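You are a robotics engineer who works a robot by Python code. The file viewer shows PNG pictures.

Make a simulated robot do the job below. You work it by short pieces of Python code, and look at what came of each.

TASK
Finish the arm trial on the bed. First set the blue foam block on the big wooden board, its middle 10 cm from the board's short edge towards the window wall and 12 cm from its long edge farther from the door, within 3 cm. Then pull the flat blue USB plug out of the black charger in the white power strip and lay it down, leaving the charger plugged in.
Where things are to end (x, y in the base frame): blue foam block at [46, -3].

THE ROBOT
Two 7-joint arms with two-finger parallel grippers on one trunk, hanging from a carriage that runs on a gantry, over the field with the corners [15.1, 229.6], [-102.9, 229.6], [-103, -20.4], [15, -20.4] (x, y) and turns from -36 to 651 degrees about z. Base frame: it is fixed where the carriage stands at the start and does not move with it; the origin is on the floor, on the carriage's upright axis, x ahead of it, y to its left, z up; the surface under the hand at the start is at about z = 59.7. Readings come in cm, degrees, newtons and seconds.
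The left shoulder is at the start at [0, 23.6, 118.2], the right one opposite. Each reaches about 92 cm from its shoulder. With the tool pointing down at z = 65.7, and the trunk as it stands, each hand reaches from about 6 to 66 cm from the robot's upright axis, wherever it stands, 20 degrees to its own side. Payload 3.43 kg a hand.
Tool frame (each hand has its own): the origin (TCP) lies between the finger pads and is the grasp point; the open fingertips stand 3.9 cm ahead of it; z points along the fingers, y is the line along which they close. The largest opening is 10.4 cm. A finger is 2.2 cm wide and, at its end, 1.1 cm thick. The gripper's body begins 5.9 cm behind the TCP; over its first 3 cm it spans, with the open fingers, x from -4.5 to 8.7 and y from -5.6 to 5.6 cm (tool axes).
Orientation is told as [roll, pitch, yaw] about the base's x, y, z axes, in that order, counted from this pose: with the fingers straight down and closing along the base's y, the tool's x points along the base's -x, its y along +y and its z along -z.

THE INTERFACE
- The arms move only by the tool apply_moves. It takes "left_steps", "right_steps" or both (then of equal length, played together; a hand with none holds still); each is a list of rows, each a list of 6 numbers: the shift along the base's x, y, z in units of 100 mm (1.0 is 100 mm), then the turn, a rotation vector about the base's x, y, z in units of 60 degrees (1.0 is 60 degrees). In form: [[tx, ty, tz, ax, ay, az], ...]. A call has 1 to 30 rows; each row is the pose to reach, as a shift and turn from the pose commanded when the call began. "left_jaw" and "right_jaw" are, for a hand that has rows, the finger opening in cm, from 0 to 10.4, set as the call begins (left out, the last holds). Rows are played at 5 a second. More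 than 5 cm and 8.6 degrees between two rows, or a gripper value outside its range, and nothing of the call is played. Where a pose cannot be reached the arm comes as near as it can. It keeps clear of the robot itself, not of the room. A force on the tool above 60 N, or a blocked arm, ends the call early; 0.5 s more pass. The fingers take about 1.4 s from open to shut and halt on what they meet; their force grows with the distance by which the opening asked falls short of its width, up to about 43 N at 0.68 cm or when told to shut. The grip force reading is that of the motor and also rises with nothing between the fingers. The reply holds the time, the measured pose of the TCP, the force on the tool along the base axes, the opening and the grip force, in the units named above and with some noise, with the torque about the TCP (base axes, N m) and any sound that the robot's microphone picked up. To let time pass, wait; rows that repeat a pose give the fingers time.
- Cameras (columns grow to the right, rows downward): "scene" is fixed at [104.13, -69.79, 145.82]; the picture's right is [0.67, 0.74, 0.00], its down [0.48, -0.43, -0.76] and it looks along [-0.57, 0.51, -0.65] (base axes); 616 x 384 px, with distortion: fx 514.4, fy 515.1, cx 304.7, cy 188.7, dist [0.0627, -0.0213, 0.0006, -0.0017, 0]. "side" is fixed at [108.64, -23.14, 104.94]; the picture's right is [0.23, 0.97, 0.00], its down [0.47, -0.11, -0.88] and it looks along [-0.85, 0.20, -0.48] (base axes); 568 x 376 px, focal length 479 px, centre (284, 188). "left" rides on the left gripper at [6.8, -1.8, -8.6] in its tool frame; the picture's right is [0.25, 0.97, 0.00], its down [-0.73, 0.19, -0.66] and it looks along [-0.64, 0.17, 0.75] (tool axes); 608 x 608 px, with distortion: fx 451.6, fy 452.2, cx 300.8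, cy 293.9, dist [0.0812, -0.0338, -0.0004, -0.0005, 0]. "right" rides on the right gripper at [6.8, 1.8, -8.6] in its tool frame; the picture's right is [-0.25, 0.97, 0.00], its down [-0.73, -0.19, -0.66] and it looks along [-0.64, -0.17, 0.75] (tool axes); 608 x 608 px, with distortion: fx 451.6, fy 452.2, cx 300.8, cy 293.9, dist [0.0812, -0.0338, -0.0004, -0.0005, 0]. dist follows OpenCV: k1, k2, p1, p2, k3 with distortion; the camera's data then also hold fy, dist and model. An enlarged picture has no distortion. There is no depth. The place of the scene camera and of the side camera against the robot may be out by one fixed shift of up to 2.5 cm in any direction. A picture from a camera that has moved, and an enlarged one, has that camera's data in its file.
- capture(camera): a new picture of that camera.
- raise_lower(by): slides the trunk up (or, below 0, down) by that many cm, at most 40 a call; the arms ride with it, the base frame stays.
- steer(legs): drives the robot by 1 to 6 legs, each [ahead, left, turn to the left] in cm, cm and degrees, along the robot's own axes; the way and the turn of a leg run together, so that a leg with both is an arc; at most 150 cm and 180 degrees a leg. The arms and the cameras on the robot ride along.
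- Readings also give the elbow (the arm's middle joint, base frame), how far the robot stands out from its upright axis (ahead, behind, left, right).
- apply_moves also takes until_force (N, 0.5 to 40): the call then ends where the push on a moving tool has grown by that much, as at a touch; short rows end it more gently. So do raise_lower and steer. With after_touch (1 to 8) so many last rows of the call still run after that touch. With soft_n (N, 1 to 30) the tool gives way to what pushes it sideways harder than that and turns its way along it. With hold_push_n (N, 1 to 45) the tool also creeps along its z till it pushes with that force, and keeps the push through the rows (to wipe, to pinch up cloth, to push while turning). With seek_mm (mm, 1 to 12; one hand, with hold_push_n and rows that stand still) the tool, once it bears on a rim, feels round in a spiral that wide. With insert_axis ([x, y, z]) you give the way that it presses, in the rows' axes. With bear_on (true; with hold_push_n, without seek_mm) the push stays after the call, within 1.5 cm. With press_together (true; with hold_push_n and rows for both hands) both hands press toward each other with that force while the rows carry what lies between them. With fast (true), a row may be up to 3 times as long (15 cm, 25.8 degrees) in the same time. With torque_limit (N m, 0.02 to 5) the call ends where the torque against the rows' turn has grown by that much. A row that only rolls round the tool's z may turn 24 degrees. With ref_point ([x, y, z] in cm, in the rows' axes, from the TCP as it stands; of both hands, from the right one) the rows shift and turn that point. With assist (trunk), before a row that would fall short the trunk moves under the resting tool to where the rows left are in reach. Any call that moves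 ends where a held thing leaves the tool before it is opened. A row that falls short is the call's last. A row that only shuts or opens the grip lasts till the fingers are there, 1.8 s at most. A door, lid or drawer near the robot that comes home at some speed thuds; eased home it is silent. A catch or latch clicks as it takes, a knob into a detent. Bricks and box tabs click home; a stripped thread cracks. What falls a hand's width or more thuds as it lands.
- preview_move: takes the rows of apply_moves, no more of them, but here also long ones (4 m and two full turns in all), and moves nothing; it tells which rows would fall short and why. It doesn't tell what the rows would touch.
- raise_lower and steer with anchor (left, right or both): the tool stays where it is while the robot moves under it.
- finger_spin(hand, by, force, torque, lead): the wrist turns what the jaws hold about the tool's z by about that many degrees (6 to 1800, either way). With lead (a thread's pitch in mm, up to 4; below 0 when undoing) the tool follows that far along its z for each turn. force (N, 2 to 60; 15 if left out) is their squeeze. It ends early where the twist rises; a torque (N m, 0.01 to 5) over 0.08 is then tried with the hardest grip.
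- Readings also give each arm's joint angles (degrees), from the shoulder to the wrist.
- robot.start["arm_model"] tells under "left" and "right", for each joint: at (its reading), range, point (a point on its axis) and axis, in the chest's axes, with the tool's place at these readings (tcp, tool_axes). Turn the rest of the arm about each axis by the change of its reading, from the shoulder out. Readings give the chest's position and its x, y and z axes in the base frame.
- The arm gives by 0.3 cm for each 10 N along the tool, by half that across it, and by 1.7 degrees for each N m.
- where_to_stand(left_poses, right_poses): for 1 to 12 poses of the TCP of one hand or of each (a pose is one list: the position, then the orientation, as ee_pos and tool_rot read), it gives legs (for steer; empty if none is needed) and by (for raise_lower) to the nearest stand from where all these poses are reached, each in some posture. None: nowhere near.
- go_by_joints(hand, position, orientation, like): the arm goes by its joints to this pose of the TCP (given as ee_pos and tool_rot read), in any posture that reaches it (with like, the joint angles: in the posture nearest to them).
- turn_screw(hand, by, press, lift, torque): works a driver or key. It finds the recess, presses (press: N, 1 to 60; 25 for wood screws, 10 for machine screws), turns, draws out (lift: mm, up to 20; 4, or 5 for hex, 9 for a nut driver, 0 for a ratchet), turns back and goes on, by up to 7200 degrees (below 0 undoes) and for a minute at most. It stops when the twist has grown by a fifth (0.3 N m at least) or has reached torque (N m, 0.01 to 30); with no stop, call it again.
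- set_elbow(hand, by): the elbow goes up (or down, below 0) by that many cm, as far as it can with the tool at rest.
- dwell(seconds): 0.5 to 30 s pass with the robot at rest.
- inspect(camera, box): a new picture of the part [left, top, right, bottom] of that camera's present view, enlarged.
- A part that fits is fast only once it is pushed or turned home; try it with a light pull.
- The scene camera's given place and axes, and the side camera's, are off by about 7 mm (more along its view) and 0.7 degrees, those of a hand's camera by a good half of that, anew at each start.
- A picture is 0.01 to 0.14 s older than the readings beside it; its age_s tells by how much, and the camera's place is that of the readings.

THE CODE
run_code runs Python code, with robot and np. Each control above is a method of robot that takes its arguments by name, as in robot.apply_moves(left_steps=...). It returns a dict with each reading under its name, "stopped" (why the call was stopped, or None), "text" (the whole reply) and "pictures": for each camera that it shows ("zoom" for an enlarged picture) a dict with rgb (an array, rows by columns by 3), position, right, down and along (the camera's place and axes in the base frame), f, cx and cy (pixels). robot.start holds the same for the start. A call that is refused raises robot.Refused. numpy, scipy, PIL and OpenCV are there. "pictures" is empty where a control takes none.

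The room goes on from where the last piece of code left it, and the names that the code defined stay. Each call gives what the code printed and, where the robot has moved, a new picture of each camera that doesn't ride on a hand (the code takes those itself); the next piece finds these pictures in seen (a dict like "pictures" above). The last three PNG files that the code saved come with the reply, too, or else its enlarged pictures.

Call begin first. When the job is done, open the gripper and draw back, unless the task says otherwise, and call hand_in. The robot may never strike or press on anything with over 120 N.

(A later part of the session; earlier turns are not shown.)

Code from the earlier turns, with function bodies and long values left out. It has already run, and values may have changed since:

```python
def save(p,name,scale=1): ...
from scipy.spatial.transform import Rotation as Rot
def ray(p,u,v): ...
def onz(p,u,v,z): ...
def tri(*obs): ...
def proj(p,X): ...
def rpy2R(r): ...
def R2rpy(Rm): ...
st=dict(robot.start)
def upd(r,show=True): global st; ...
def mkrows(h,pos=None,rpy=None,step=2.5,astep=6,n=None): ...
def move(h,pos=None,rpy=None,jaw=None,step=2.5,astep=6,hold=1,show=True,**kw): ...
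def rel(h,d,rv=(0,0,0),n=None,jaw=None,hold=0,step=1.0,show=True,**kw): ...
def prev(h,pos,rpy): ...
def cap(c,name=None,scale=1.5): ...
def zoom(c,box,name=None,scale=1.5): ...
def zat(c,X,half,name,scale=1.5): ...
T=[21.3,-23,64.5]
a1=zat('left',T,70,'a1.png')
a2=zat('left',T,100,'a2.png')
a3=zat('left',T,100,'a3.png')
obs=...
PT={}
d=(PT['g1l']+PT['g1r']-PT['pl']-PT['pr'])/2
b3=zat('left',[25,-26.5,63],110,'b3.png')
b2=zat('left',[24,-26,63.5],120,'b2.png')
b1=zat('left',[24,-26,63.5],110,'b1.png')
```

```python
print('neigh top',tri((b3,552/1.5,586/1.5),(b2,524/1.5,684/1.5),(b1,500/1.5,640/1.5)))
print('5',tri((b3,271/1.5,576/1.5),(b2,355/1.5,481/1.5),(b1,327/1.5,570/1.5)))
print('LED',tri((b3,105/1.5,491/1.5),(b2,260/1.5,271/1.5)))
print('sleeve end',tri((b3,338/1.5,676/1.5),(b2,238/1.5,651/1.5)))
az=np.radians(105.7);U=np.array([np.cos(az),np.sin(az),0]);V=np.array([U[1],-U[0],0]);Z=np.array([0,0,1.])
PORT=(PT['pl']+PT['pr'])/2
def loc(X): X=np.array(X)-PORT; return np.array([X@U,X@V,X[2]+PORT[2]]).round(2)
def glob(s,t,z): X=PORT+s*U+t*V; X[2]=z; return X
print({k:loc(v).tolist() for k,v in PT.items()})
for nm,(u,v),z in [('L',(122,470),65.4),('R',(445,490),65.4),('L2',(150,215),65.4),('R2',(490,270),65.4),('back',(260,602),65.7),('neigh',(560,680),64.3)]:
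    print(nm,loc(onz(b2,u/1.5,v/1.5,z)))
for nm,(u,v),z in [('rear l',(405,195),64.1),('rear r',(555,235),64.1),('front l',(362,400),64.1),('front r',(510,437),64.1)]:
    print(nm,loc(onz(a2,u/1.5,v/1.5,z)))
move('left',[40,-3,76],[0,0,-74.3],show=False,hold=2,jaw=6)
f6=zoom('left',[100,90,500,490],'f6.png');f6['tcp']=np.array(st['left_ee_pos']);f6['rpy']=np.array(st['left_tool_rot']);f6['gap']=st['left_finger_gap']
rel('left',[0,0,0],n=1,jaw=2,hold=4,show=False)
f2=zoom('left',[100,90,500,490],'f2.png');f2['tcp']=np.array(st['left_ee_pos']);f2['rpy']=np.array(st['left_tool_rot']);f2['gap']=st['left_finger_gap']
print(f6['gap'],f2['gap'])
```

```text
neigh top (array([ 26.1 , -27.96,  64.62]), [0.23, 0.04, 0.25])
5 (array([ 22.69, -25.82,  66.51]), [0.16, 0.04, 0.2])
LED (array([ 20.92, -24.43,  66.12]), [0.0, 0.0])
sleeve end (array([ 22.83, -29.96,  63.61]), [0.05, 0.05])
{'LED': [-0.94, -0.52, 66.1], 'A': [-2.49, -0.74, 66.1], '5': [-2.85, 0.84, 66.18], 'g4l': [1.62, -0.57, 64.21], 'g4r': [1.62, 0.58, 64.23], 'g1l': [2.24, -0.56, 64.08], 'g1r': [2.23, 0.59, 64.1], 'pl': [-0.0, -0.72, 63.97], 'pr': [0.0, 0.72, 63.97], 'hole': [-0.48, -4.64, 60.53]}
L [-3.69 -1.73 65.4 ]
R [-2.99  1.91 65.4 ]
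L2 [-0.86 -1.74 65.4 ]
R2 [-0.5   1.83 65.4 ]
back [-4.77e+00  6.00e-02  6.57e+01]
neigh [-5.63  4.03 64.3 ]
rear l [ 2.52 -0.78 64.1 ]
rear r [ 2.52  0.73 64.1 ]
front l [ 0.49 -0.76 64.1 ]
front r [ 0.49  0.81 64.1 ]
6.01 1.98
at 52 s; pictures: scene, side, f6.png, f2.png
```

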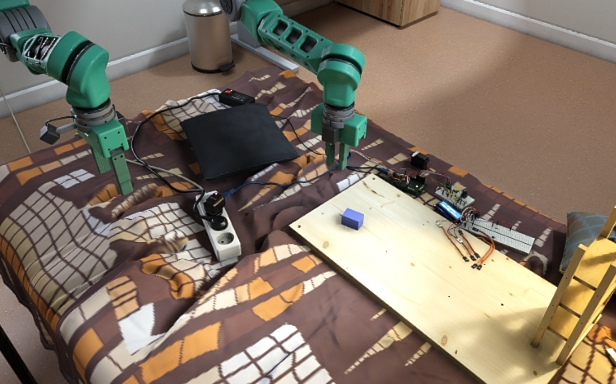

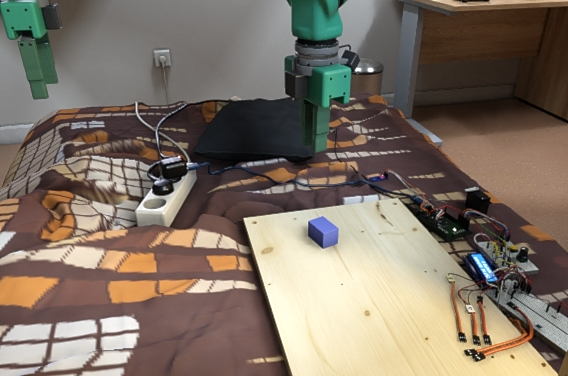

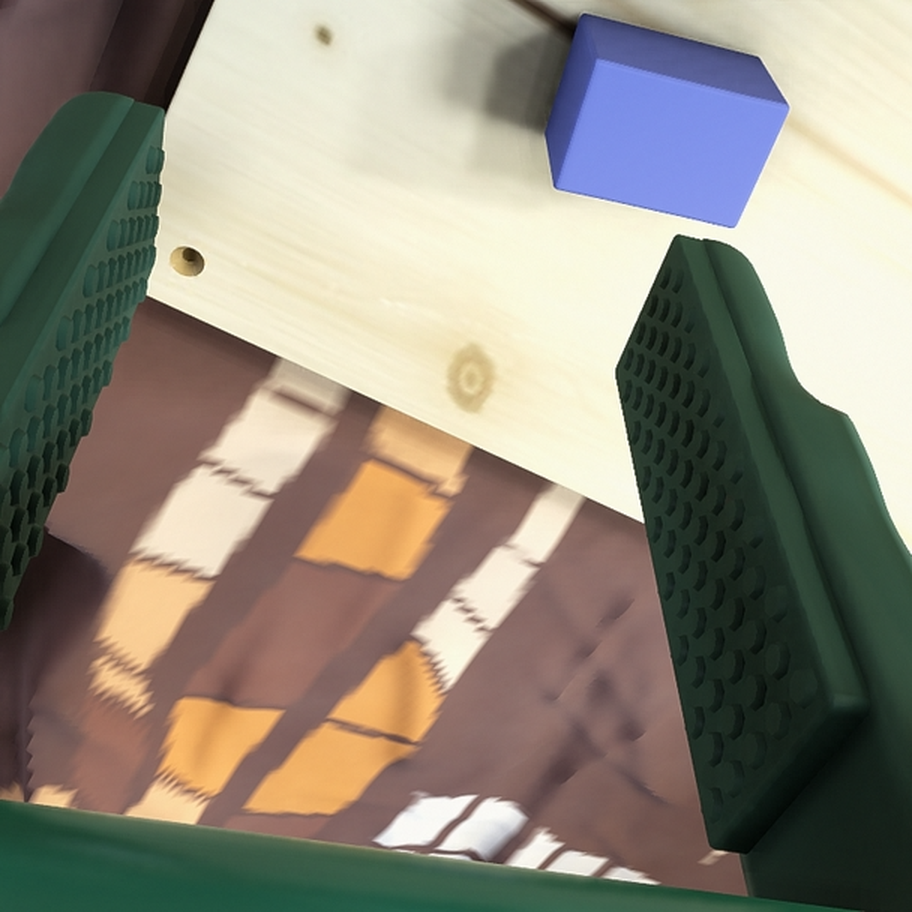

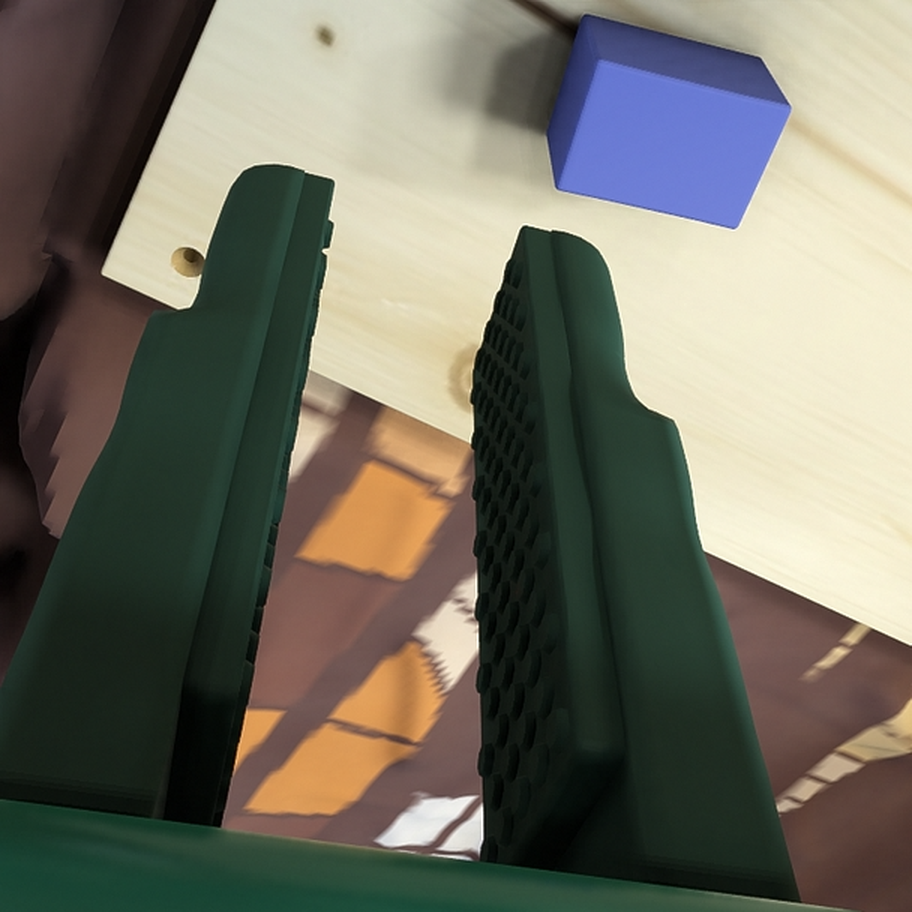

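```python
def toolcam(p):
    Rt=rpy2R(p['rpy']);q=dict(p)
    q['position']=Rt.T@(p['position']-p['tcp'])
    for k in('right','down','along'): q[k]=Rt.T@p[k]
    return q
t6,t2=toolcam(f6),toolcam(f2)
print(t6['position'],t2['position'],t6['along'],t6['right'])
def shifted(q,dy):
    q=dict(q);q['position']=q['position']-np.array([0,dy,0]);return q
for e in (0.0,0.06,0.1):
    print(e,tri((shifted(t6,-3.005-e),165/1.5,109/1.5),(shifted(t6,3.005+e),678/1.5,234/1.5),(shifted(t2,-.99-e),335/1.5,180/1.5),(shifted(t2,.99+e),523/1.5,226/1.5)))
for X in([1.1,3,3.9],[-1.1,3,3.9],[1.1,-3,3.9],[-1.1,-3,3.9]): print(X,proj(t6,X)*1.5)
```

```text
[ 6.66970291 -1.83225629 -8.71      ] [ 6.66970291 -1.83225629 -8.71      ] [-0.6357426   0.16590625  0.7538    ] [2.53114324e-01 9.67540050e-01 6.00000000e-04]
0.0 (array([ 1.4 , -0.76,  2.16]), [0.16, 0.18, 0.17, 0.2])
0.06 (array([ 1.27, -0.74,  2.42]), [0.16, 0.18, 0.16, 0.19])
0.1 (array([ 1.18, -0.72,  2.6 ]), [0.16, 0.18, 0.16, 0.18])
[1.1, 3, 3.9] [[704.18667814 215.338984  ]]
[-1.1, 3, 3.9] [[643.40256502 348.05538734]]
[1.1, -3, 3.9] [[251.61589194 102.86007631]]
[-1.1, -3, 3.9] [[231.00197127 255.88546465]]
at 52 s; pictures: none, as the robot has not moved
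```

```python
move('left',[40,-3,76],[0,0,-13.4],show=False,hold=2,jaw=10.4)
ims=[];FZ={}
for g in (10.4,6,1.5):
    rel('left',[0,0,0],n=1,jaw=g,hold=5,show=False)
    q=zoom('side',[250,80,382,168]);q['tcp']=np.array(st['left_ee_pos']);q['rpy']=np.array(st['left_tool_rot']);q['gap']=st['left_finger_gap'];FZ[g]=q
    print(g,q['tcp'],q['rpy'],q['gap'],proj(q,q['tcp']),proj(q,q['tcp']-[0,0,3.9]))
    save(q,f'g{g}.png',1.5)
```

```text
10.4 [40.2  -2.89 75.87] [  0.3  -0.5 -13.5] 10.38 [[250.27410987 226.97816759]] [[247.80989305 321.90703535]]
6 [40.2  -2.89 75.87] [  0.3  -0.5 -13.5] 6.04 [[250.27410987 226.97816759]] [[247.80989305 321.90703535]]
1.5 [40.2  -2.89 75.87] [  0.3  -0.5 -13.5] 1.45 [[250.27410987 226.97816759]] [[247.80989305 321.90703535]]
at 61 s; pictures: scene, side, g10.4.png, g6.png, g1.5.png
```

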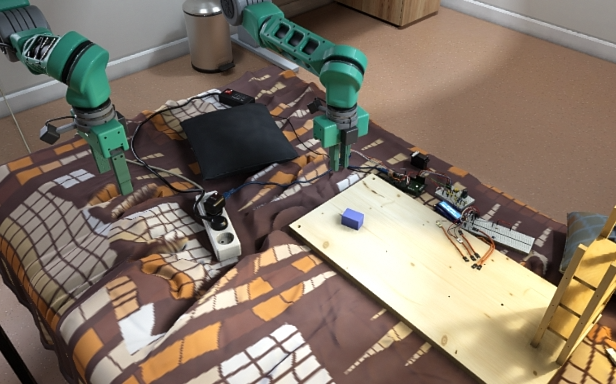

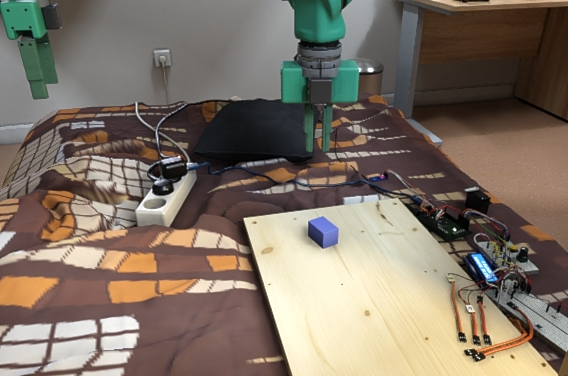

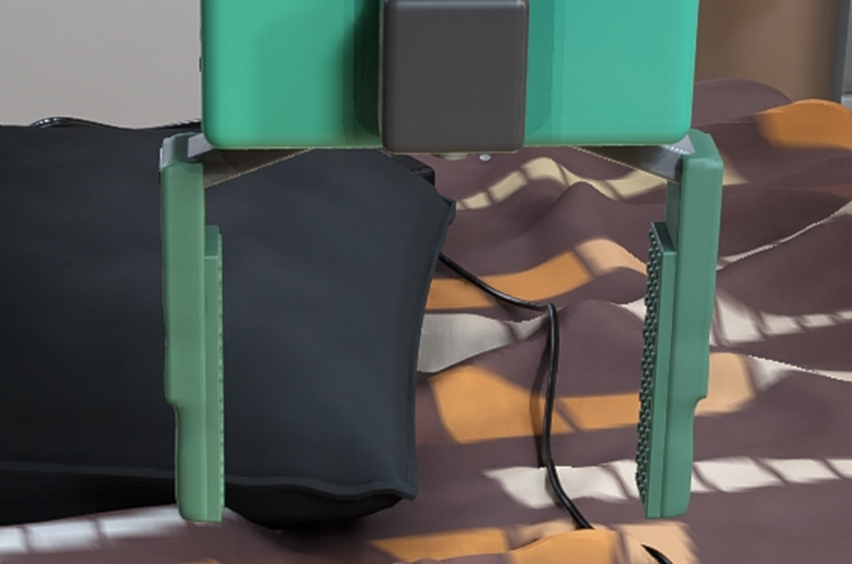

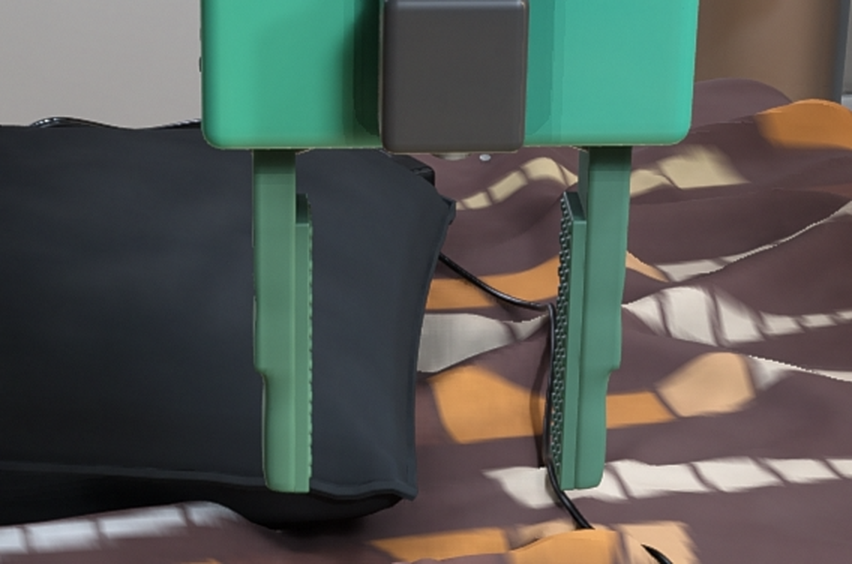

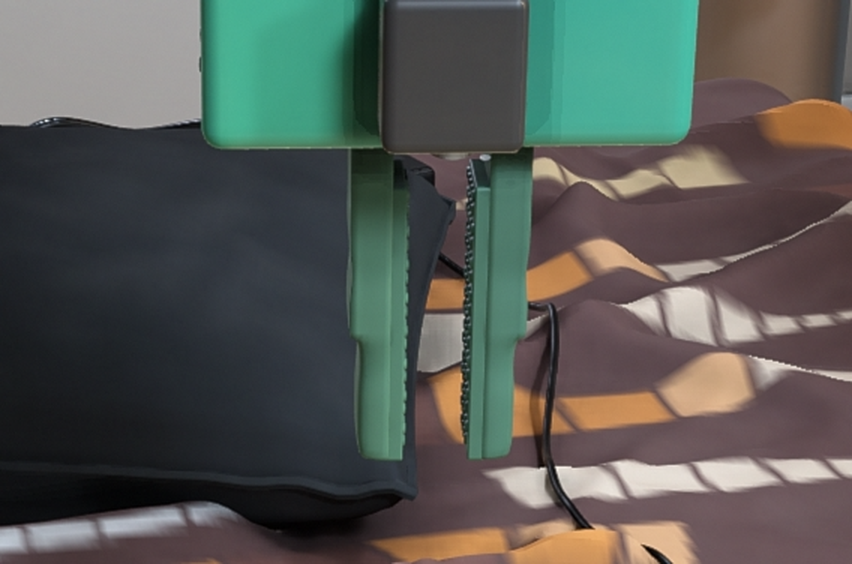

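```python
def tipz(g): return 3.9-0.182*(10.4-g)
def sh(q,y,g):
    q=dict(q);q['position']=q['position']-np.array([0,y,tipz(g)]);return q
for e in (0.06,0.1,0.15):
    print(e,tri((sh(t6,-3.005-e,6.01),165/1.5,109/1.5),(sh(t6,3.005+e,6.01),678/1.5,234/1.5),(sh(t2,-.99-e,1.98),335/1.5,180/1.5),(sh(t2,.99+e,1.98),523/1.5,226/1.5)))
def pose_from(zaxis,xaxis):
    z=np.array(zaxis,float);z/=np.linalg.norm(z);x=np.array(xaxis,float);x-=z*(x@z);x/=np.linalg.norm(x)
    return np.stack([x,np.cross(z,x),z],1)
def RL(b): b=np.radians(b); return pose_from(-np.sin(b)*U-np.cos(b)*Z,U)
def RR(a): a=np.radians(a); return pose_from(np.sin(a)*U-np.cos(a)*Z,-U)
for b in (0,15,25): print('L',b,R2rpy(RL(b)).round(1))
for a in (20,30,40): print('R',a,R2rpy(RR(a)).round(1))
for a in (25,35,45):
    tip=glob(-2.3,0,64.8);tcp=tip-RR(a)[:,2]*tipz(3.4)
    print(a,tcp.round(2)); prev('right',tcp,R2rpy(RR(a)))
for b in (10,20,30):
    tip=glob(1.5,0,63.1);tcp=tip-RL(b)[:,2]*tipz(1.5)
    print(b,tcp.round(2)); prev('left',tcp,R2rpy(RL(b)))
```

```text
0.06 (array([ 1.35, -0.75, -0.47]), [0.01, 0.0, 0.03, 0.02])
0.1 (array([ 1.26, -0.74, -0.29]), [0.0, 0.01, 0.01, 0.01])
0.15 (array([ 1.16, -0.71, -0.07]), [0.01, 0.02, 0.02, 0.03])
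L 0 [  0.    0.  -74.3]
L 15 [  0.  -15.  -74.3]
L 25 [ -0.  -25.  -74.3]
R 20 [  0.  -20.  105.7]
R 30 [  0.  -30.  105.7]
R 40 [  0.  -40.  105.7]
25 [ 22.08 -26.73  67.18]
right hand would fall short: row 5 (row 5: joint 5 at its end (1 is at the shoulder); short by 0.8 cm and 1.0 degrees; another posture of the arm reaches the last pose; with assist the robot looks for a place from which the rows are in reach)
35 [ 22.18 -27.11  66.95]
right hand would fall short: row 5 (row 5: joint 5 at its end (1 is at the shoulder); short by 4.7 cm and 7.0 degrees; another posture of the arm reaches the last pose; with assist the robot looks for a place from which the rows are in reach)
45 [ 22.28 -27.45  66.66]
right hand would fall short: row 5, 6 (row 5: joint 5 at its end (1 is at the shoulder); short by 3.0 cm and 5.0 degrees; another posture of the arm reaches the last pose; with assist the robot looks for a place from which the rows are in reach)
10 [ 20.64 -21.62  65.35]
every row is in reach
20 [ 20.54 -21.26  65.24]
left hand would fall short: row 8 (row 8: joint 5 at its end (1 is at the shoulder); short by 2.0 cm and 4.0 degrees; another posture of the arm reaches the last pose; with assist the robot looks for a place from which the rows are in reach)
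30 [ 20.44 -20.91  65.07]
left hand would fall short: row 7, 8, 9 (row 7: joint 5 at its end (1 is at the shoulder); short by 3.4 cm and 8.0 degrees; another posture of the arm reaches the last pose; with assist the robot looks for a place from which the rows are in reach)
at 61 s; pictures: scene, side
```

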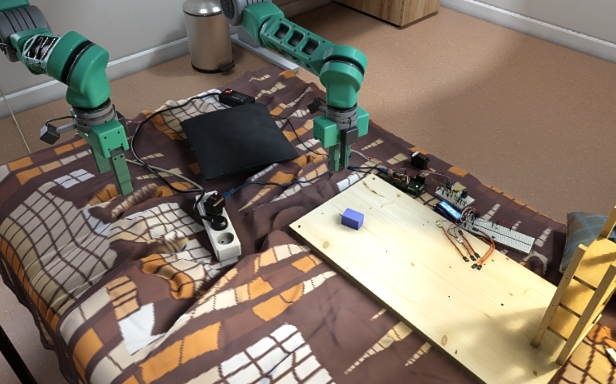

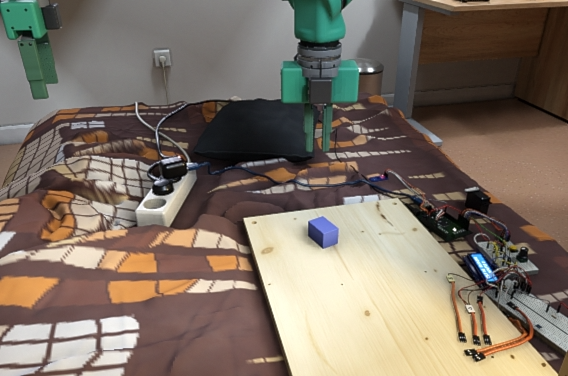

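```python
from scipy.optimize import least_squares
AM=robot.start['arm_model']
def fk(h,q,full=False):
    m=AM[h];Rm=np.eye(3);t=np.zeros(3);pts=[]
    for i in range(7):
        a=np.array(m['axis'][i]);a=a/np.linalg.norm(a);p=np.array(m['point'][i])
        pts.append(Rm@p+t)
        Ri=Rot.from_rotvec(a*np.radians(q[i]-m['at'][i])).as_matrix()
        t=t+Rm@(p-Ri@p);Rm=Rm@Ri
    P=Rm@np.array(m['tcp'])+t;Rt=Rm@np.array(m['tool_axes']).T
    return (P,Rt,pts) if full else (P,Rt)
def chest(): return np.array(st['chest position']),np.array(st['chest axes']).T
c,Rc=chest()
for h in('left','right'):
    P,Rt=fk(h,st[h+'_joint angles']);print(h,st[h+'_joint angles'],(Rc@P+c).round(2),R2rpy(Rc@Rt).round(1),st[h+'_ee_pos'],st[h+'_tool_rot'])
def ik(h,P,Rt,c,Rc,q0,w=0.003):
    rg=np.array(AM[h]['range']);mid=rg.mean(1);hw=(rg[:,1]-rg[:,0])/2
    Pl=Rc.T@(P-c);Rl=Rc.T@Rt
    def f(q):
        p,r=fk(h,q)
        return np.r_[p-Pl,Rot.from_matrix(r@Rl.T).as_rotvec()*30,0.1*((q-mid)/hw)**5]
    s=least_squares(f,np.clip(q0,rg[:,0]+.1,rg[:,1]-.1),bounds=(rg[:,0],rg[:,1]),max_nfev=60)
    q=s.x;return q,np.linalg.norm(s.fun[:6]),np.min(np.minimum(q-rg[:,0],rg[:,1]-q))
for h,Rt,tip,g in(('right',RR(33),glob(-2,0,63.9),3.4),('left',RL(15),glob(1.5,0,63.1),1.5)):
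    tcp=tip-Rt[:,2]*tipz(g)
    for sgn in(1,-1):
        for j7 in(-90,60):
            q,e,mg=ik(h,tcp,Rt,c,Rc,np.array([0,0,40,70,110*sgn,120*sgn,j7]))
            pts=fk(h,q,True)[2]
            print(h,sgn,q.round(0),round(e,2),round(mg),'elbow',(Rc@pts[3]+c).round(0),'wrist',(Rc@pts[5]+c).round(0))
```

```text
left [-7.3, 23.7, 31.5, 37.7, 142.8, 113.0, 136.6] [40.18 -2.84 76.  ] [  0.2  -0.4 -13.6] [40.2, -2.89, 75.87] [0.3, -0.5, -13.5]
right [3.4, -40.7, 78.6, 70.0, 127.7, 137.5, 34.5] [ 20.15 -44.86  84.08] [-0.3  0.2 89.9] [20.06, -44.96, 84.06] [-0.3, 0.1, 89.9]
right 1 [ -7.  14. -13.  92. 164. 126.  39.] 3.54 0 elbow [-11. -42.  88.] wrist [ 26. -37.  86.]
right 1 [ -7.  14. -13.  92. 164. 126.  39.] 3.54 0 elbow [-11. -42.  88.] wrist [ 26. -37.  86.]
right -1 [  -6.   -0.   13.   75.   71. -115.  -61.] 0.0 39 elbow [-12. -42.  89.] wrist [ 25. -38.  84.]
right -1 [   4.   13.  -13.   71. -164. -164.  -19.] 52.7 0 elbow [-12. -43.  88.] wrist [ 23. -45.  72.]
left 1 [-29.   4.  -1.  89. 161.  98. 104.] 0.0 3 elbow [-14.   2.  88.] wrist [ 19. -16.  86.]
left 1 [-29.   4.  -1.  89. 161.  98. 104.] 0.0 3 elbow [-14.   2.  88.] wrist [ 19. -16.  86.]
left -1 [-29.  -6.  20.  77.  40. -96. -18.] 0.0 46 elbow [-14.   2.  89.] wrist [ 19. -16.  86.]
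left -1 [ -48.   49.  -26.    2. -164.  -29. -172.] 34.06 0 elbow [ -4. -12.  96.] wrist [  4. -21.  61.]
at 61 s; pictures: none, as the robot has not moved
```

```python
def goj(h,pos,rpy,q0):
    c,Rc=chest()
    q,e,mg=ik(h,np.array(pos,float),rpy2R(rpy),c,Rc,np.array(q0,float));print(q.round(),round(e,2),round(mg))
    try: upd(robot.go_by_joints(hand=h,position=list(map(float,pos)),orientation=list(map(float,rpy)),like=list(map(float,q))))
    except robot.Refused as ex: print('refused',ex)
    print(st[h+'_joint angles'])
move('left',[30,-2,82],[0,0,-60],show=False,jaw=6)
goj('right',[25,-42,80],[0,-33,105.7],[-6,0,13,75,71,-115,-61])
goj('left',[20,-8,79],[0,-15,-74.3],[-29,-6,20,77,40,-96,-18])
```

```text
[  13.  -18.   77.   34.   82. -138.  -61.] 0.0 18
t 69.8 stopped None
  left [29.87 -2.02 82.02] [  0.    0.6 -60.1] F [ 0.2  0.4 -0.2] T [ 0.02  0.02 -0.01] gap 6.01 gf 0.0 elb [-7.  3. 97.]
  right [ 25.04 -42.14  79.92] [ -0.3 -33.  105.8] F [-0.4 -0.5 -0.2] T [ 0.   -0.01 -0.04] gap 8.05 gf 0.0 elb [ -9. -45.  97.]
[12.8, -13.9, 62.1, 49.6, 89.1, -145.3, -52.3]
[ -11.  -34.   59.   80.   55. -121.  -19.] 0.0 32
t 76.1 stopped None
  left [19.95 -8.14 78.98] [ -0.3 -15.2 -74.3] F [ 0.8  0.8 -0.9] T [-0.01  0.02  0.03] gap 6.01 gf 0.1 elb [-18.   5.  94.]
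  right [ 25.04 -42.16  79.95] [-1.000e-01 -3.280e+01  1.056e+02] F [-0.2  0.5  0.2] T [-0.01 -0.02 -0.04] gap 8.05 gf 0.1 elb [ -9. -45.  97.]
[-10.9, -35.3, 61.0, 78.8, 54.9, -120.5, -19.6]
at 76 s; pictures: scene, side
```

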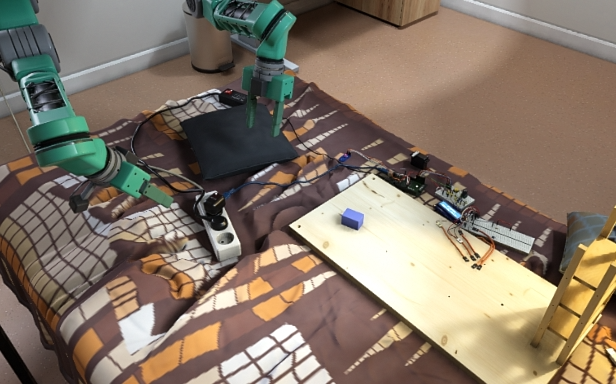

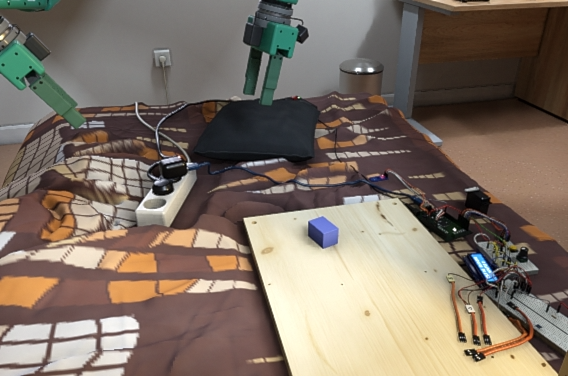

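```python
np.set_printoptions(suppress=True,precision=2)
T=glob(-0.5,0,64.5)
move('left',[19,-22,75],[0,0,-10],show=False,hold=3,jaw=8); print(st['stopped'],st['left_joint angles'])
c1=zat('left',T,110,'c1.png')
move('left',[24,-22,75],[0,0,-165],show=False,hold=3); print(st['stopped'],st['left_joint angles'],st['left_tool_rot'])
c2=zat('left',T,110,'c2.png')
tip=glob(1.5,0,63.1);tcpL=tip-RL(15)[:,2]*tipz(1.5)
move('left',tcpL+[0,0,7]+U*0.5,R2rpy(RL(15)),show=False,hold=3); print(st['stopped'],st['left_joint angles'])
c3=zat('left',T,130,'c3.png')
```

```text
None [-35.1, -19.1, 64.4, 50.6, 39.8, -118.7, 65.2]
None [-31.6, -3.0, 45.8, 56.0, 42.3, -122.6, -91.1] [-0.2, 0.1, -165.0]
None [-28.0, -22.8, 54.5, 64.0, 42.8, -102.8, -14.4]
at 89 s; pictures: scene, side, c1.png, c2.png, c3.png
```

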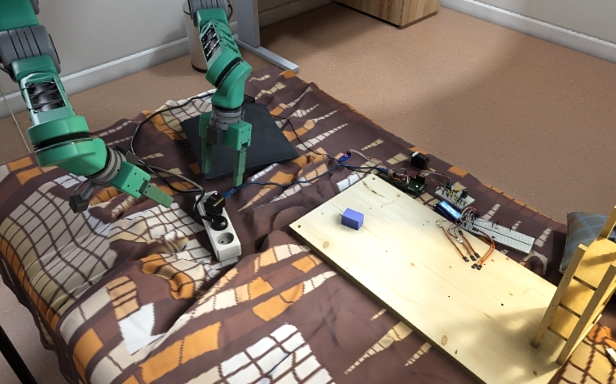

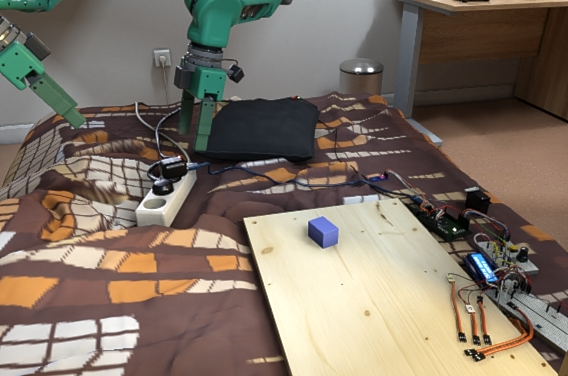

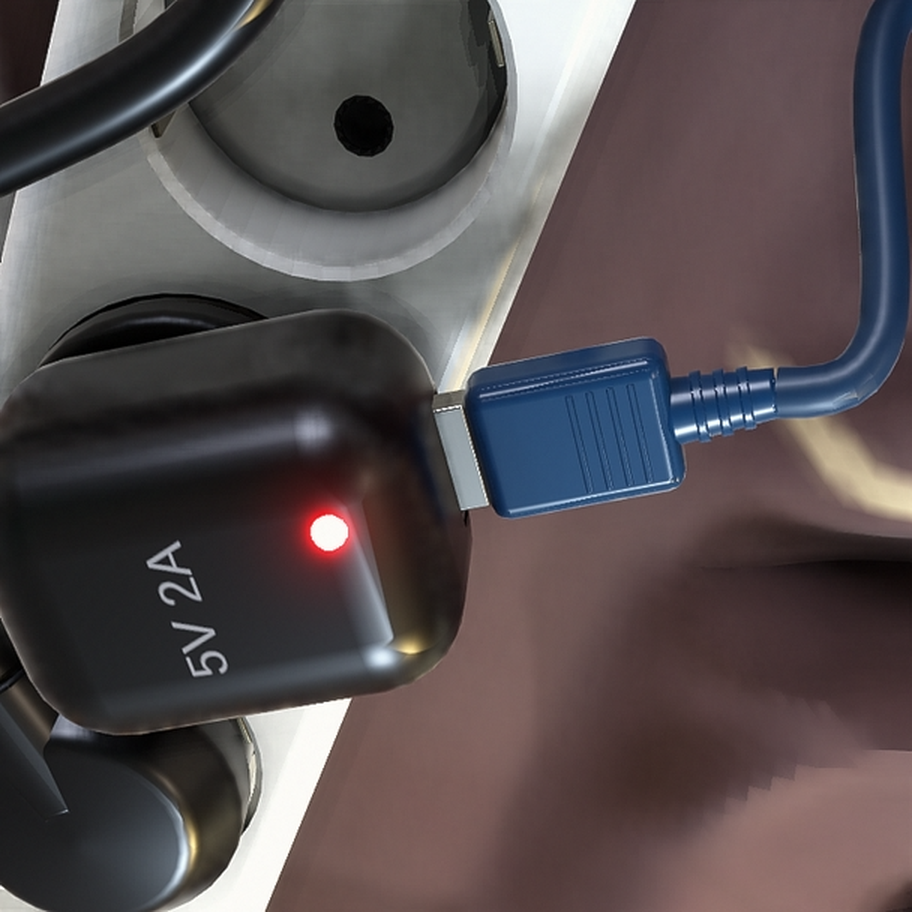

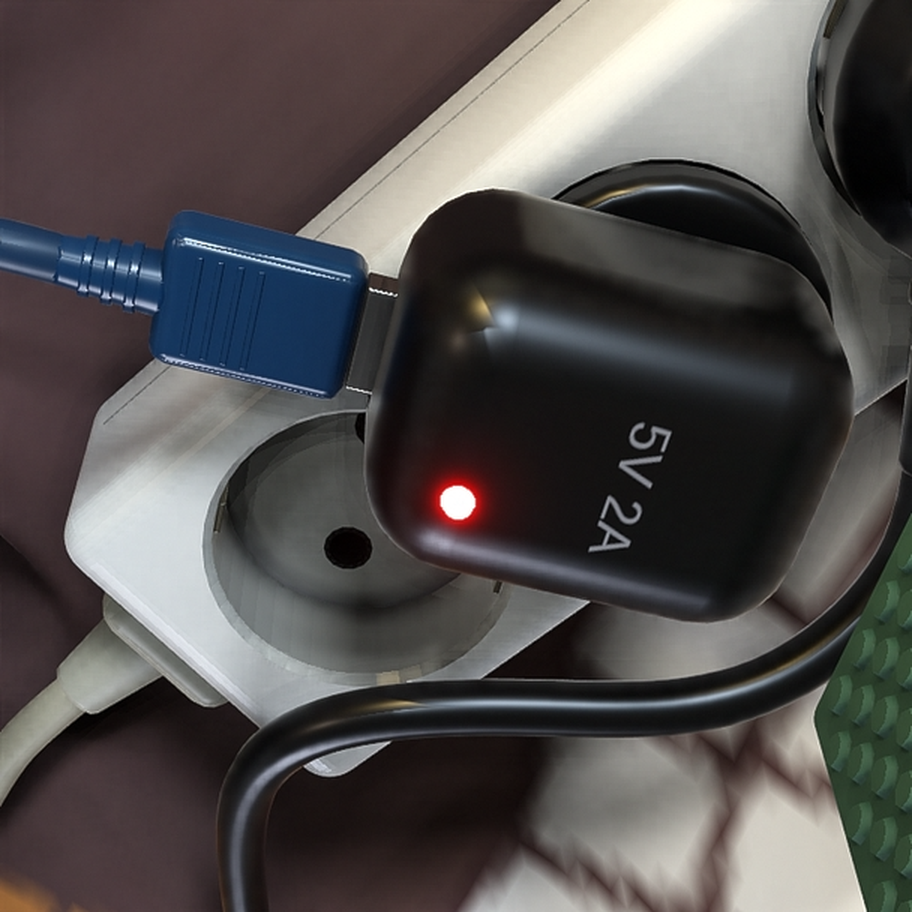

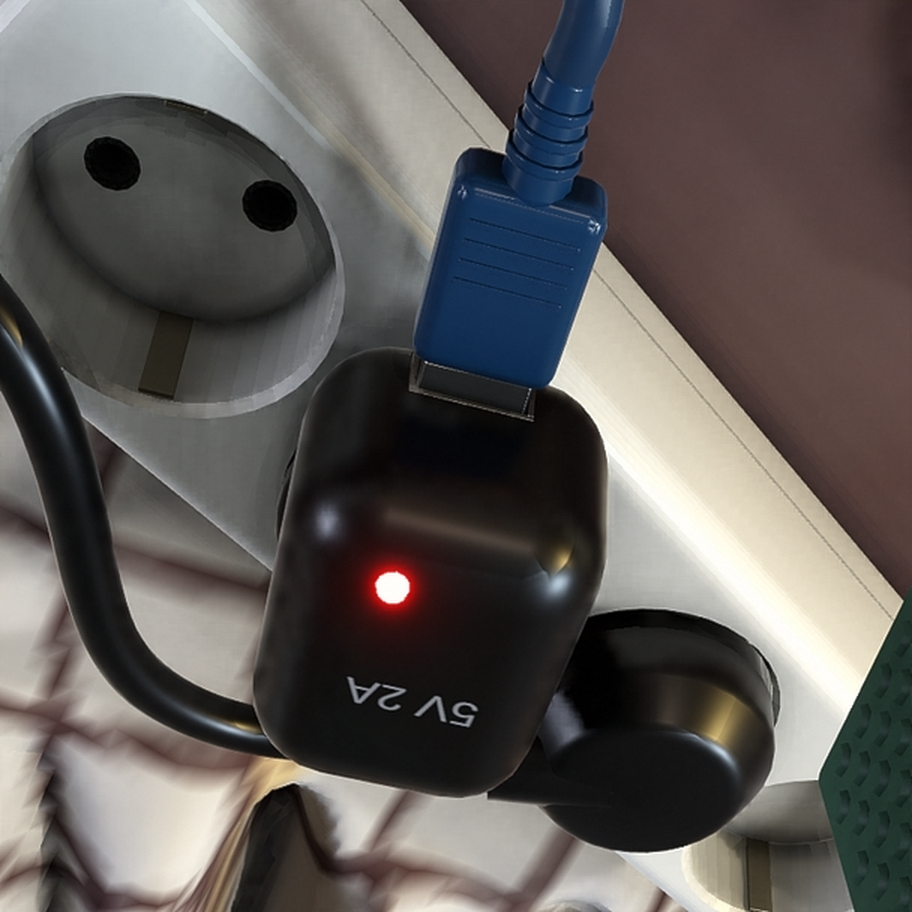

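```python
O=[]
for k,v in obs.items():
    for p,uv in zip((a1,a2,a3),v): O.append((p,k,uv))
for p,d in ((c1,{'LED':(329,532),'A':(178,542),'5':(192,676),'g4l':(567,397),'g4r':(587,492),'g1l':(631,384),'g1r':(650,481),'hole2':(363,125)}),
            (c2,{'LED':(457,502),'A':(589,551),'5':(670,428),'g4l':(244,371),'g4r':(264,273),'g1l':(184,356),'g1r':(203,258),'hole':(348,547)}),
            (c3,{'LED':(392,587),'A':(346,678),'5':(473,726),'g4l':(455,277),'g4r':(562,307),'g1l':(470,219),'g1r':(579,249),'hole':(111,163),'hole2':(269,206),'pl':(409,390),'pr':(532,419)}),
            (b2,{'LED':(260,271),'A':(218,411),'5':(355,481),'hole2':(140,44)}),
            (a1,{'hole2':(234,339)}),(a2,{'hole2':(192,332)})):
    for k,uv in d.items(): O.append((p,k,uv))
names=sorted({k for _,k,_ in O})
def camtool(p):  # tool axes from the camera's own axes (nominal mount)
    return np.stack([p['right'],p['down'],p['along']],1)
def corr(p,x):
    # x[:3]: shift in camera axes, x[3:6]: rotation in camera axes (deg)
    Cm=camtool(p);q=dict(p);q['position']=p['position']+Cm@x[:3]
    C2=Cm@Rot.from_rotvec(np.radians(x[3:6])).as_matrix()
    q['right'],q['down'],q['along']=C2.T;return q
FO=[(t6,-1,6.01,(165,109)),(t6,1,6.01,(678,234)),(t2,-1,1.98,(335,180)),(t2,1,1.98,(523,226))]
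def resid(x,wf):
    r=[]
    for p,k,uv in O:
        i=names.index(k);X=x[7+3*i:10+3*i]
        o,d=ray(corr(p,x),uv[0]/1.5,uv[1]/1.5);e=(X-o)-d*((X-o)@d);r+=list(e/0.07)
    for p,s,g,uv in FO:
        X=np.array([1.08,s*(g/2+x[6]),tipz(g)])
        o,d=ray(corr(p,x),uv[0]/1.5,uv[1]/1.5);e=(X-o)-d*((X-o)@d);r+=list(e*wf)
    r+=list(x[:3]/0.5)+list(x[3:6]/0.5)+[(x[6]-0.12)/0.05]
    return np.array(r)
x0=np.r_[np.zeros(6),0.12,np.concatenate([PT.get(k,[18.6,-24.6,60.5]) for k in names])]
for wf in (0,1/0.07):
    s=least_squares(resid,x0,args=(wf,));XL=s.x
    print(wf,XL[:7],'rms',np.sqrt(np.mean(s.fun[:3*len(O)]**2))*0.07,'tool shift',camtool(t6)@XL[:3])
    P2={k:XL[7+3*i:10+3*i] for i,k in enumerate(names)};print({k:v.round(2).tolist() for k,v in P2.items()})
    print(s.fun[3*len(O):3*len(O)+12]*0.07)
for a,b in(('g4l','g4r'),('g1l','g1r'),('pl','pr'),('hole','hole2')):
    d=P2[b]-P2[a];print(a,b,d,np.degrees(np.arctan2(d[1],d[0])))
d=(P2['g1l']+P2['g1r']-P2['pl']-P2['pr'])/2;print(d,np.degrees(np.arctan2(d[1],d[0])))
```

```text
0 [ 0.34  0.4   0.32 -0.23  0.35  1.04  0.12] rms 0.029073955077105713 tool shift [-0.41  0.46 -0.02]
{'5': [23.35, -25.85, 66.94], 'A': [21.78, -25.88, 66.92], 'LED': [21.6, -24.4, 66.89], 'g1l': [20.78, -21.48, 64.89], 'g1r': [21.85, -21.21, 64.9], 'g4l': [20.93, -22.11, 64.93], 'g4r': [22.01, -21.84, 64.93], 'hole': [17.71, -25.06, 61.42], 'hole2': [19.53, -24.55, 61.4], 'pl': [21.19, -23.63, 64.78], 'pr': [22.53, -23.26, 64.79]}
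[0. 0. 0. 0. 0. 0. 0. 0. 0. 0. 0. 0.]
14.285714285714285 [ 0.52 -0.03  0.66 -0.52  0.07  0.49  0.08] rms 0.036823172709034464 tool shift [-0.27  0.6   0.52]
{'5': [23.38, -25.84, 66.49], 'A': [21.81, -25.87, 66.48], 'LED': [21.63, -24.39, 66.45], 'g1l': [20.78, -21.5, 64.47], 'g1r': [21.85, -21.21, 64.47], 'g4l': [20.94, -22.12, 64.5], 'g4r': [22.01, -21.84, 64.5], 'hole': [17.72, -25.07, 61.09], 'hole2': [19.52, -24.54, 61.12], 'pl': [21.2, -23.62, 64.4], 'pr': [22.53, -23.26, 64.39]}
[0.04 0.04 0.03 0.11 0.1  0.01 0.05 0.09 0.02 0.08 0.1  0.02]
g4l g4r [ 1.07  0.28 -0.  ] 14.596936624383536
g1l g1r [1.07 0.28 0.  ] 14.758699139582093
pl pr [ 1.33  0.36 -0.01] 15.205378387867844
hole hole2 [1.8  0.53 0.03] 16.47630040367338
[-0.55  2.09  0.07] 104.84735682465438
at 89 s; pictures: none, as the robot has not moved
```

```python
az=np.radians(105.0);U=np.array([np.cos(az),np.sin(az),0]);V=np.array([U[1],-U[0],0])
PORT=(P2['pl']+P2['pr'])/2
print(PORT,{k:loc(v).tolist() for k,v in P2.items()})
cL=lambda p: corr(p,XL)
print('neigh',loc(tri((cL(c1),67/1.5,810/1.5),(cL(b2),524/1.5,684/1.5),(cL(c3),607/1.5,797/1.5))[0]))
print('clip',loc(tri((cL(a1),155/1.5,551/1.5),(cL(a2),72/1.5,523/1.5),(cL(a3),316/1.5,622/1.5),(cL(c3),156/1.5,394/1.5))[0]))
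tcpL=glob(1.5,0,63.55)-RL(15)[:,2]*tipz(1.5)
tcpR=glob(-2.05,0,64.4)-RR(33)[:,2]*tipz(3.4)
print(tcpL,tcpR)
move('left',tcpL+[0,0,7]+U*4,R2rpy(RL(15)),show=False,jaw=7)
move('right',tcpR+[0,0,5],R2rpy(RR(33)),jaw=4.8,hold=2,step=2)
print(st['right_joint angles'])
d1=zat('left',glob(-2,0,66.5),140,'d1.png'); d2=zat('right',glob(-2,0,66.5),170,'d2.png'); d3=zoom('side',[110,110,230,220],'d3.png')
```

```text
[ 21.87 -23.44  64.4 ] {'5': [-2.71, 0.84, 66.49], 'A': [-2.33, -0.68, 66.48], 'LED': [-0.86, -0.48, 66.45], 'g1l': [2.16, -0.55, 64.47], 'g1r': [2.16, 0.56, 64.47], 'g4l': [1.52, -0.56, 64.5], 'g4r': [1.51, 0.55, 64.5], 'hole': [-0.5, -4.43, 61.09], 'hole2': [-0.46, -2.56, 61.12], 'pl': [-0.0, -0.69, 64.4], 'pr': [0.0, 0.69, 64.39]}
neigh [-5.6   3.48 64.64]
clip [-2.36 -3.5  62.68]
[ 21.33 -21.42  65.75] [ 22.77 -26.8   66.6 ]
t 91.9 stopped None
  left [ 20.27 -17.59  72.89] [ -0.3 -15.2 -74.8] F [-0.1 -0.5  0. ] T [ 0.   -0.01  0.01] gap 6.99 gf 0.0 elb [-16.   3.  93.]
  right [ 22.77 -26.83  71.57] [  0.4 -33.2 105. ] F [ 0.2 -0.6 -0.5] T [ 0.04  0.04 -0.03] gap 4.85 gf 0.1 elb [-12. -42.  93.]
  | right joints allow a turn about the tool's z of: [240.0, -120.0]
[-5.5, -16.9, 51.8, 55.2, 72.4, -117.6, -58.3]
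at 92 s; pictures: scene, side, d1.png, d2.png, d3.png
```

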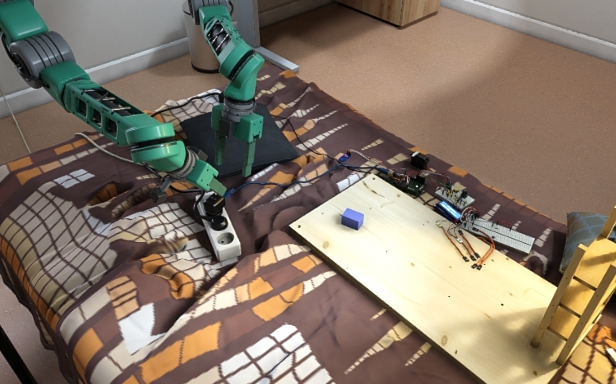

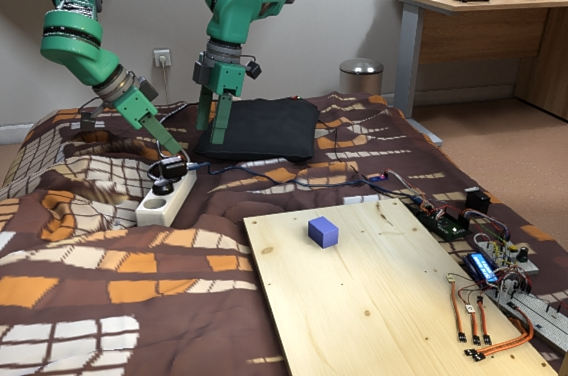

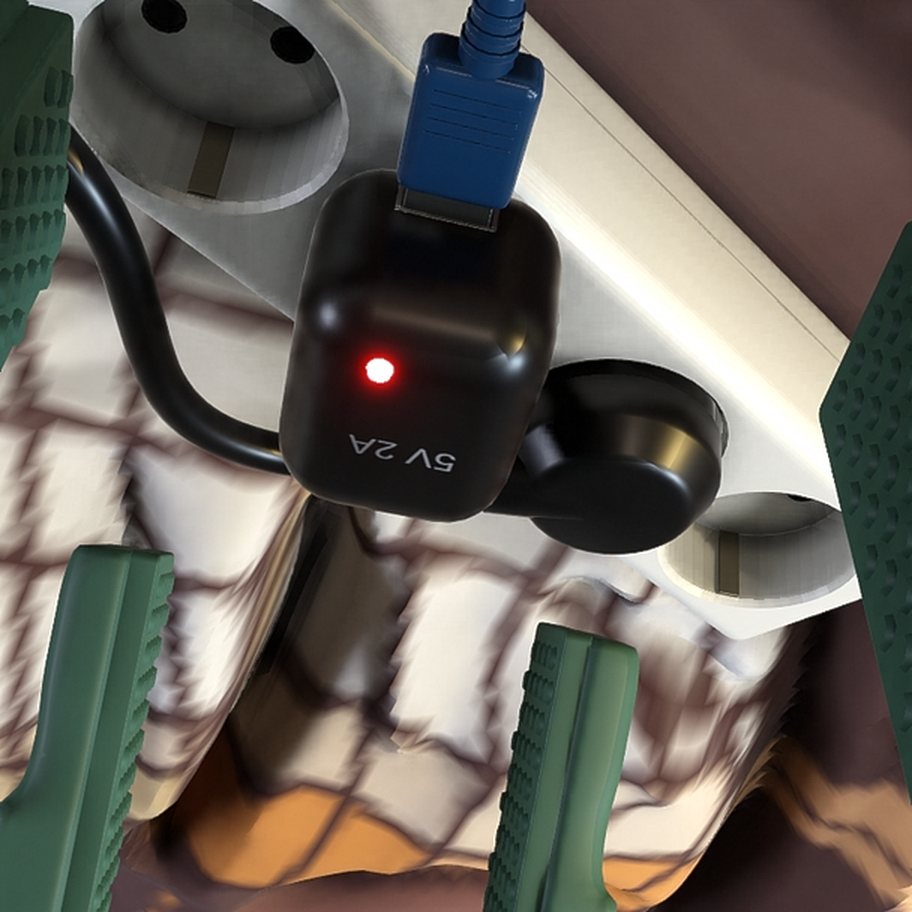

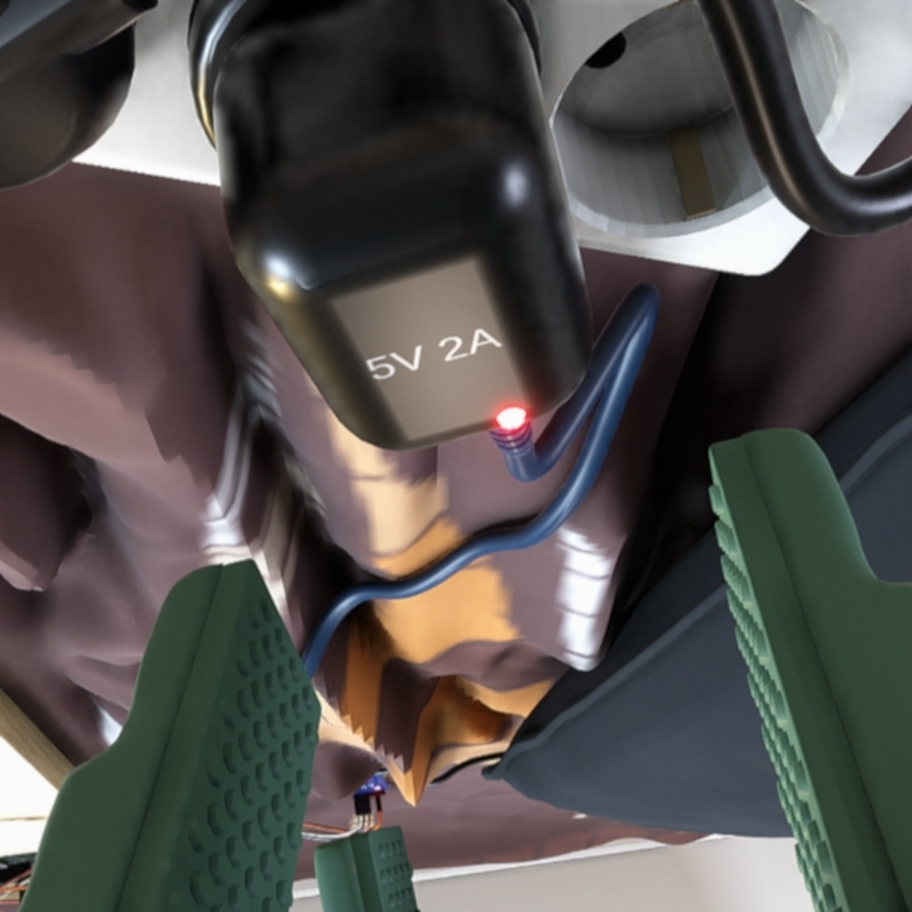

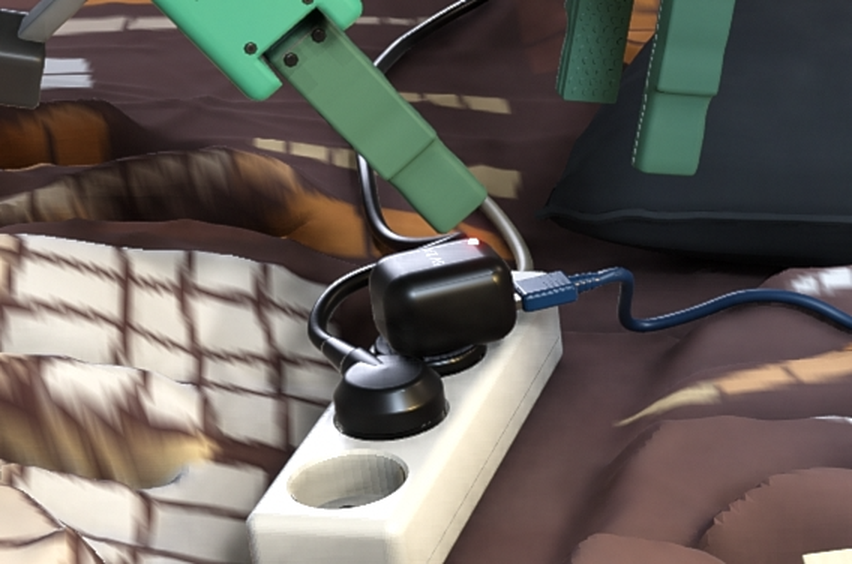

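```python
def tpt(h,X): return np.array(st[h+'_ee_pos'])+rpy2R(st[h+'_tool_rot'])@np.array(X,float)
g=st['right_finger_gap']
print('R tips in left cam',(proj(cL(d1),[tpt('right',[x,y*(g/2+.1),tipz(g)]) for x in(-1.08,1.08) for y in(-1,1)])*1.5).round())
print('LED',proj(cL(d1),P2['LED'])*1.5)
def dense(pts,n=40):
    pts=np.array(pts,float);return np.concatenate([np.linspace(pts[i],pts[i+1],n) for i in range(len(pts)-1)])
cur2=dense([(905,480),(880,570),(830,640),(760,685),(660,707),(520,708),(380,712),(300,735),(250,790),(240,900)])
for uv in [(250,728),(180,705),(125,660),(90,570),(68,470),(40,380),(5,310)]:
    best=min((tri((cL(c3),uv[0]/1.5,uv[1]/1.5),(cL(c2),w[0]/1.5,w[1]/1.5)) for w in cur2[::3]),key=lambda t:t[1][0])
    print(uv,loc(best[0]),best[1])
```

```text
R tips in left cam [[595. 641.]
 [182. 569.]
 [564. 628.]
 [194. 564.]]
LED [[391.42 379.74]]
(250, 728) [-1.62 -1.64 68.12] [0.0, 0.0]
(180, 705) [-5.75 -2.52 64.55] [0.0, 0.0]
(125, 660) [-5.67 -3.33 64.02] [0.02, 0.02]
(90, 570) [-3.6  -3.82 64.56] [0.0, 0.0]
(68, 470) [-1.92 -4.11 64.76] [0.0, 0.0]
(40, 380) [-0.12 -4.32 65.54] [0.0, 0.0]
(5, 310) [-12.99  -8.24  48.42] [0.0, 0.0]
at 92 s; pictures: none, as the robot has not moved
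```

```python
move('right',tcpR+[0,0,2.6],R2rpy(RR(33)),jaw=4.4,hold=2,step=1)
move('right',tcpR,R2rpy(RR(33)),hold=1,step=0.3,until_force=3)
d1=zat('left',glob(-2,0,65.5),140,'d1.png'); d2=zat('right',glob(-2,0,65.5),220,'d2.png'); d3=zoom('side',[120,130,220,210],'d3.png')
```

```text
t 93.0 stopped None
  left [ 20.3  -17.57  72.89] [ -0.3 -15.2 -74.8] F [-0.2 -0.6 -0.1] T [ 0.01 -0.02  0.  ] gap 6.99 gf 0.0 elb [-16.   3.  93.]
  right [ 22.79 -26.7   69.28] [ -0.4 -33.1 105.3] F [ 0.5 -0.1  0.1] T [-0.01 -0.01  0.  ] gap 4.45 gf 0.1 elb [-12. -42.  93.]
  | right joints allow a turn about the tool's z of: [250.0, -110.0]
t 95.4 stopped None
  left [ 20.28 -17.57  72.89] [ -0.3 -15.2 -74.8] F [-0.8  0.7 -0.5] T [ 0.01 -0.01  0.  ] gap 6.99 gf 0.1 elb [-16.   3.  93.]
  right [ 22.7  -26.67  66.6 ] [  0.  -32.9 104.9] F [ 0.1 -0.1 -0.4] T [-0.03 -0.02  0.01] gap 4.45 gf 0.0 elb [-11. -42.  93.]
  | right joints allow a turn about the tool's z of: [250.0, -110.0]
at 95 s; pictures: scene, side, d1.png, d2.png, d3.png
```

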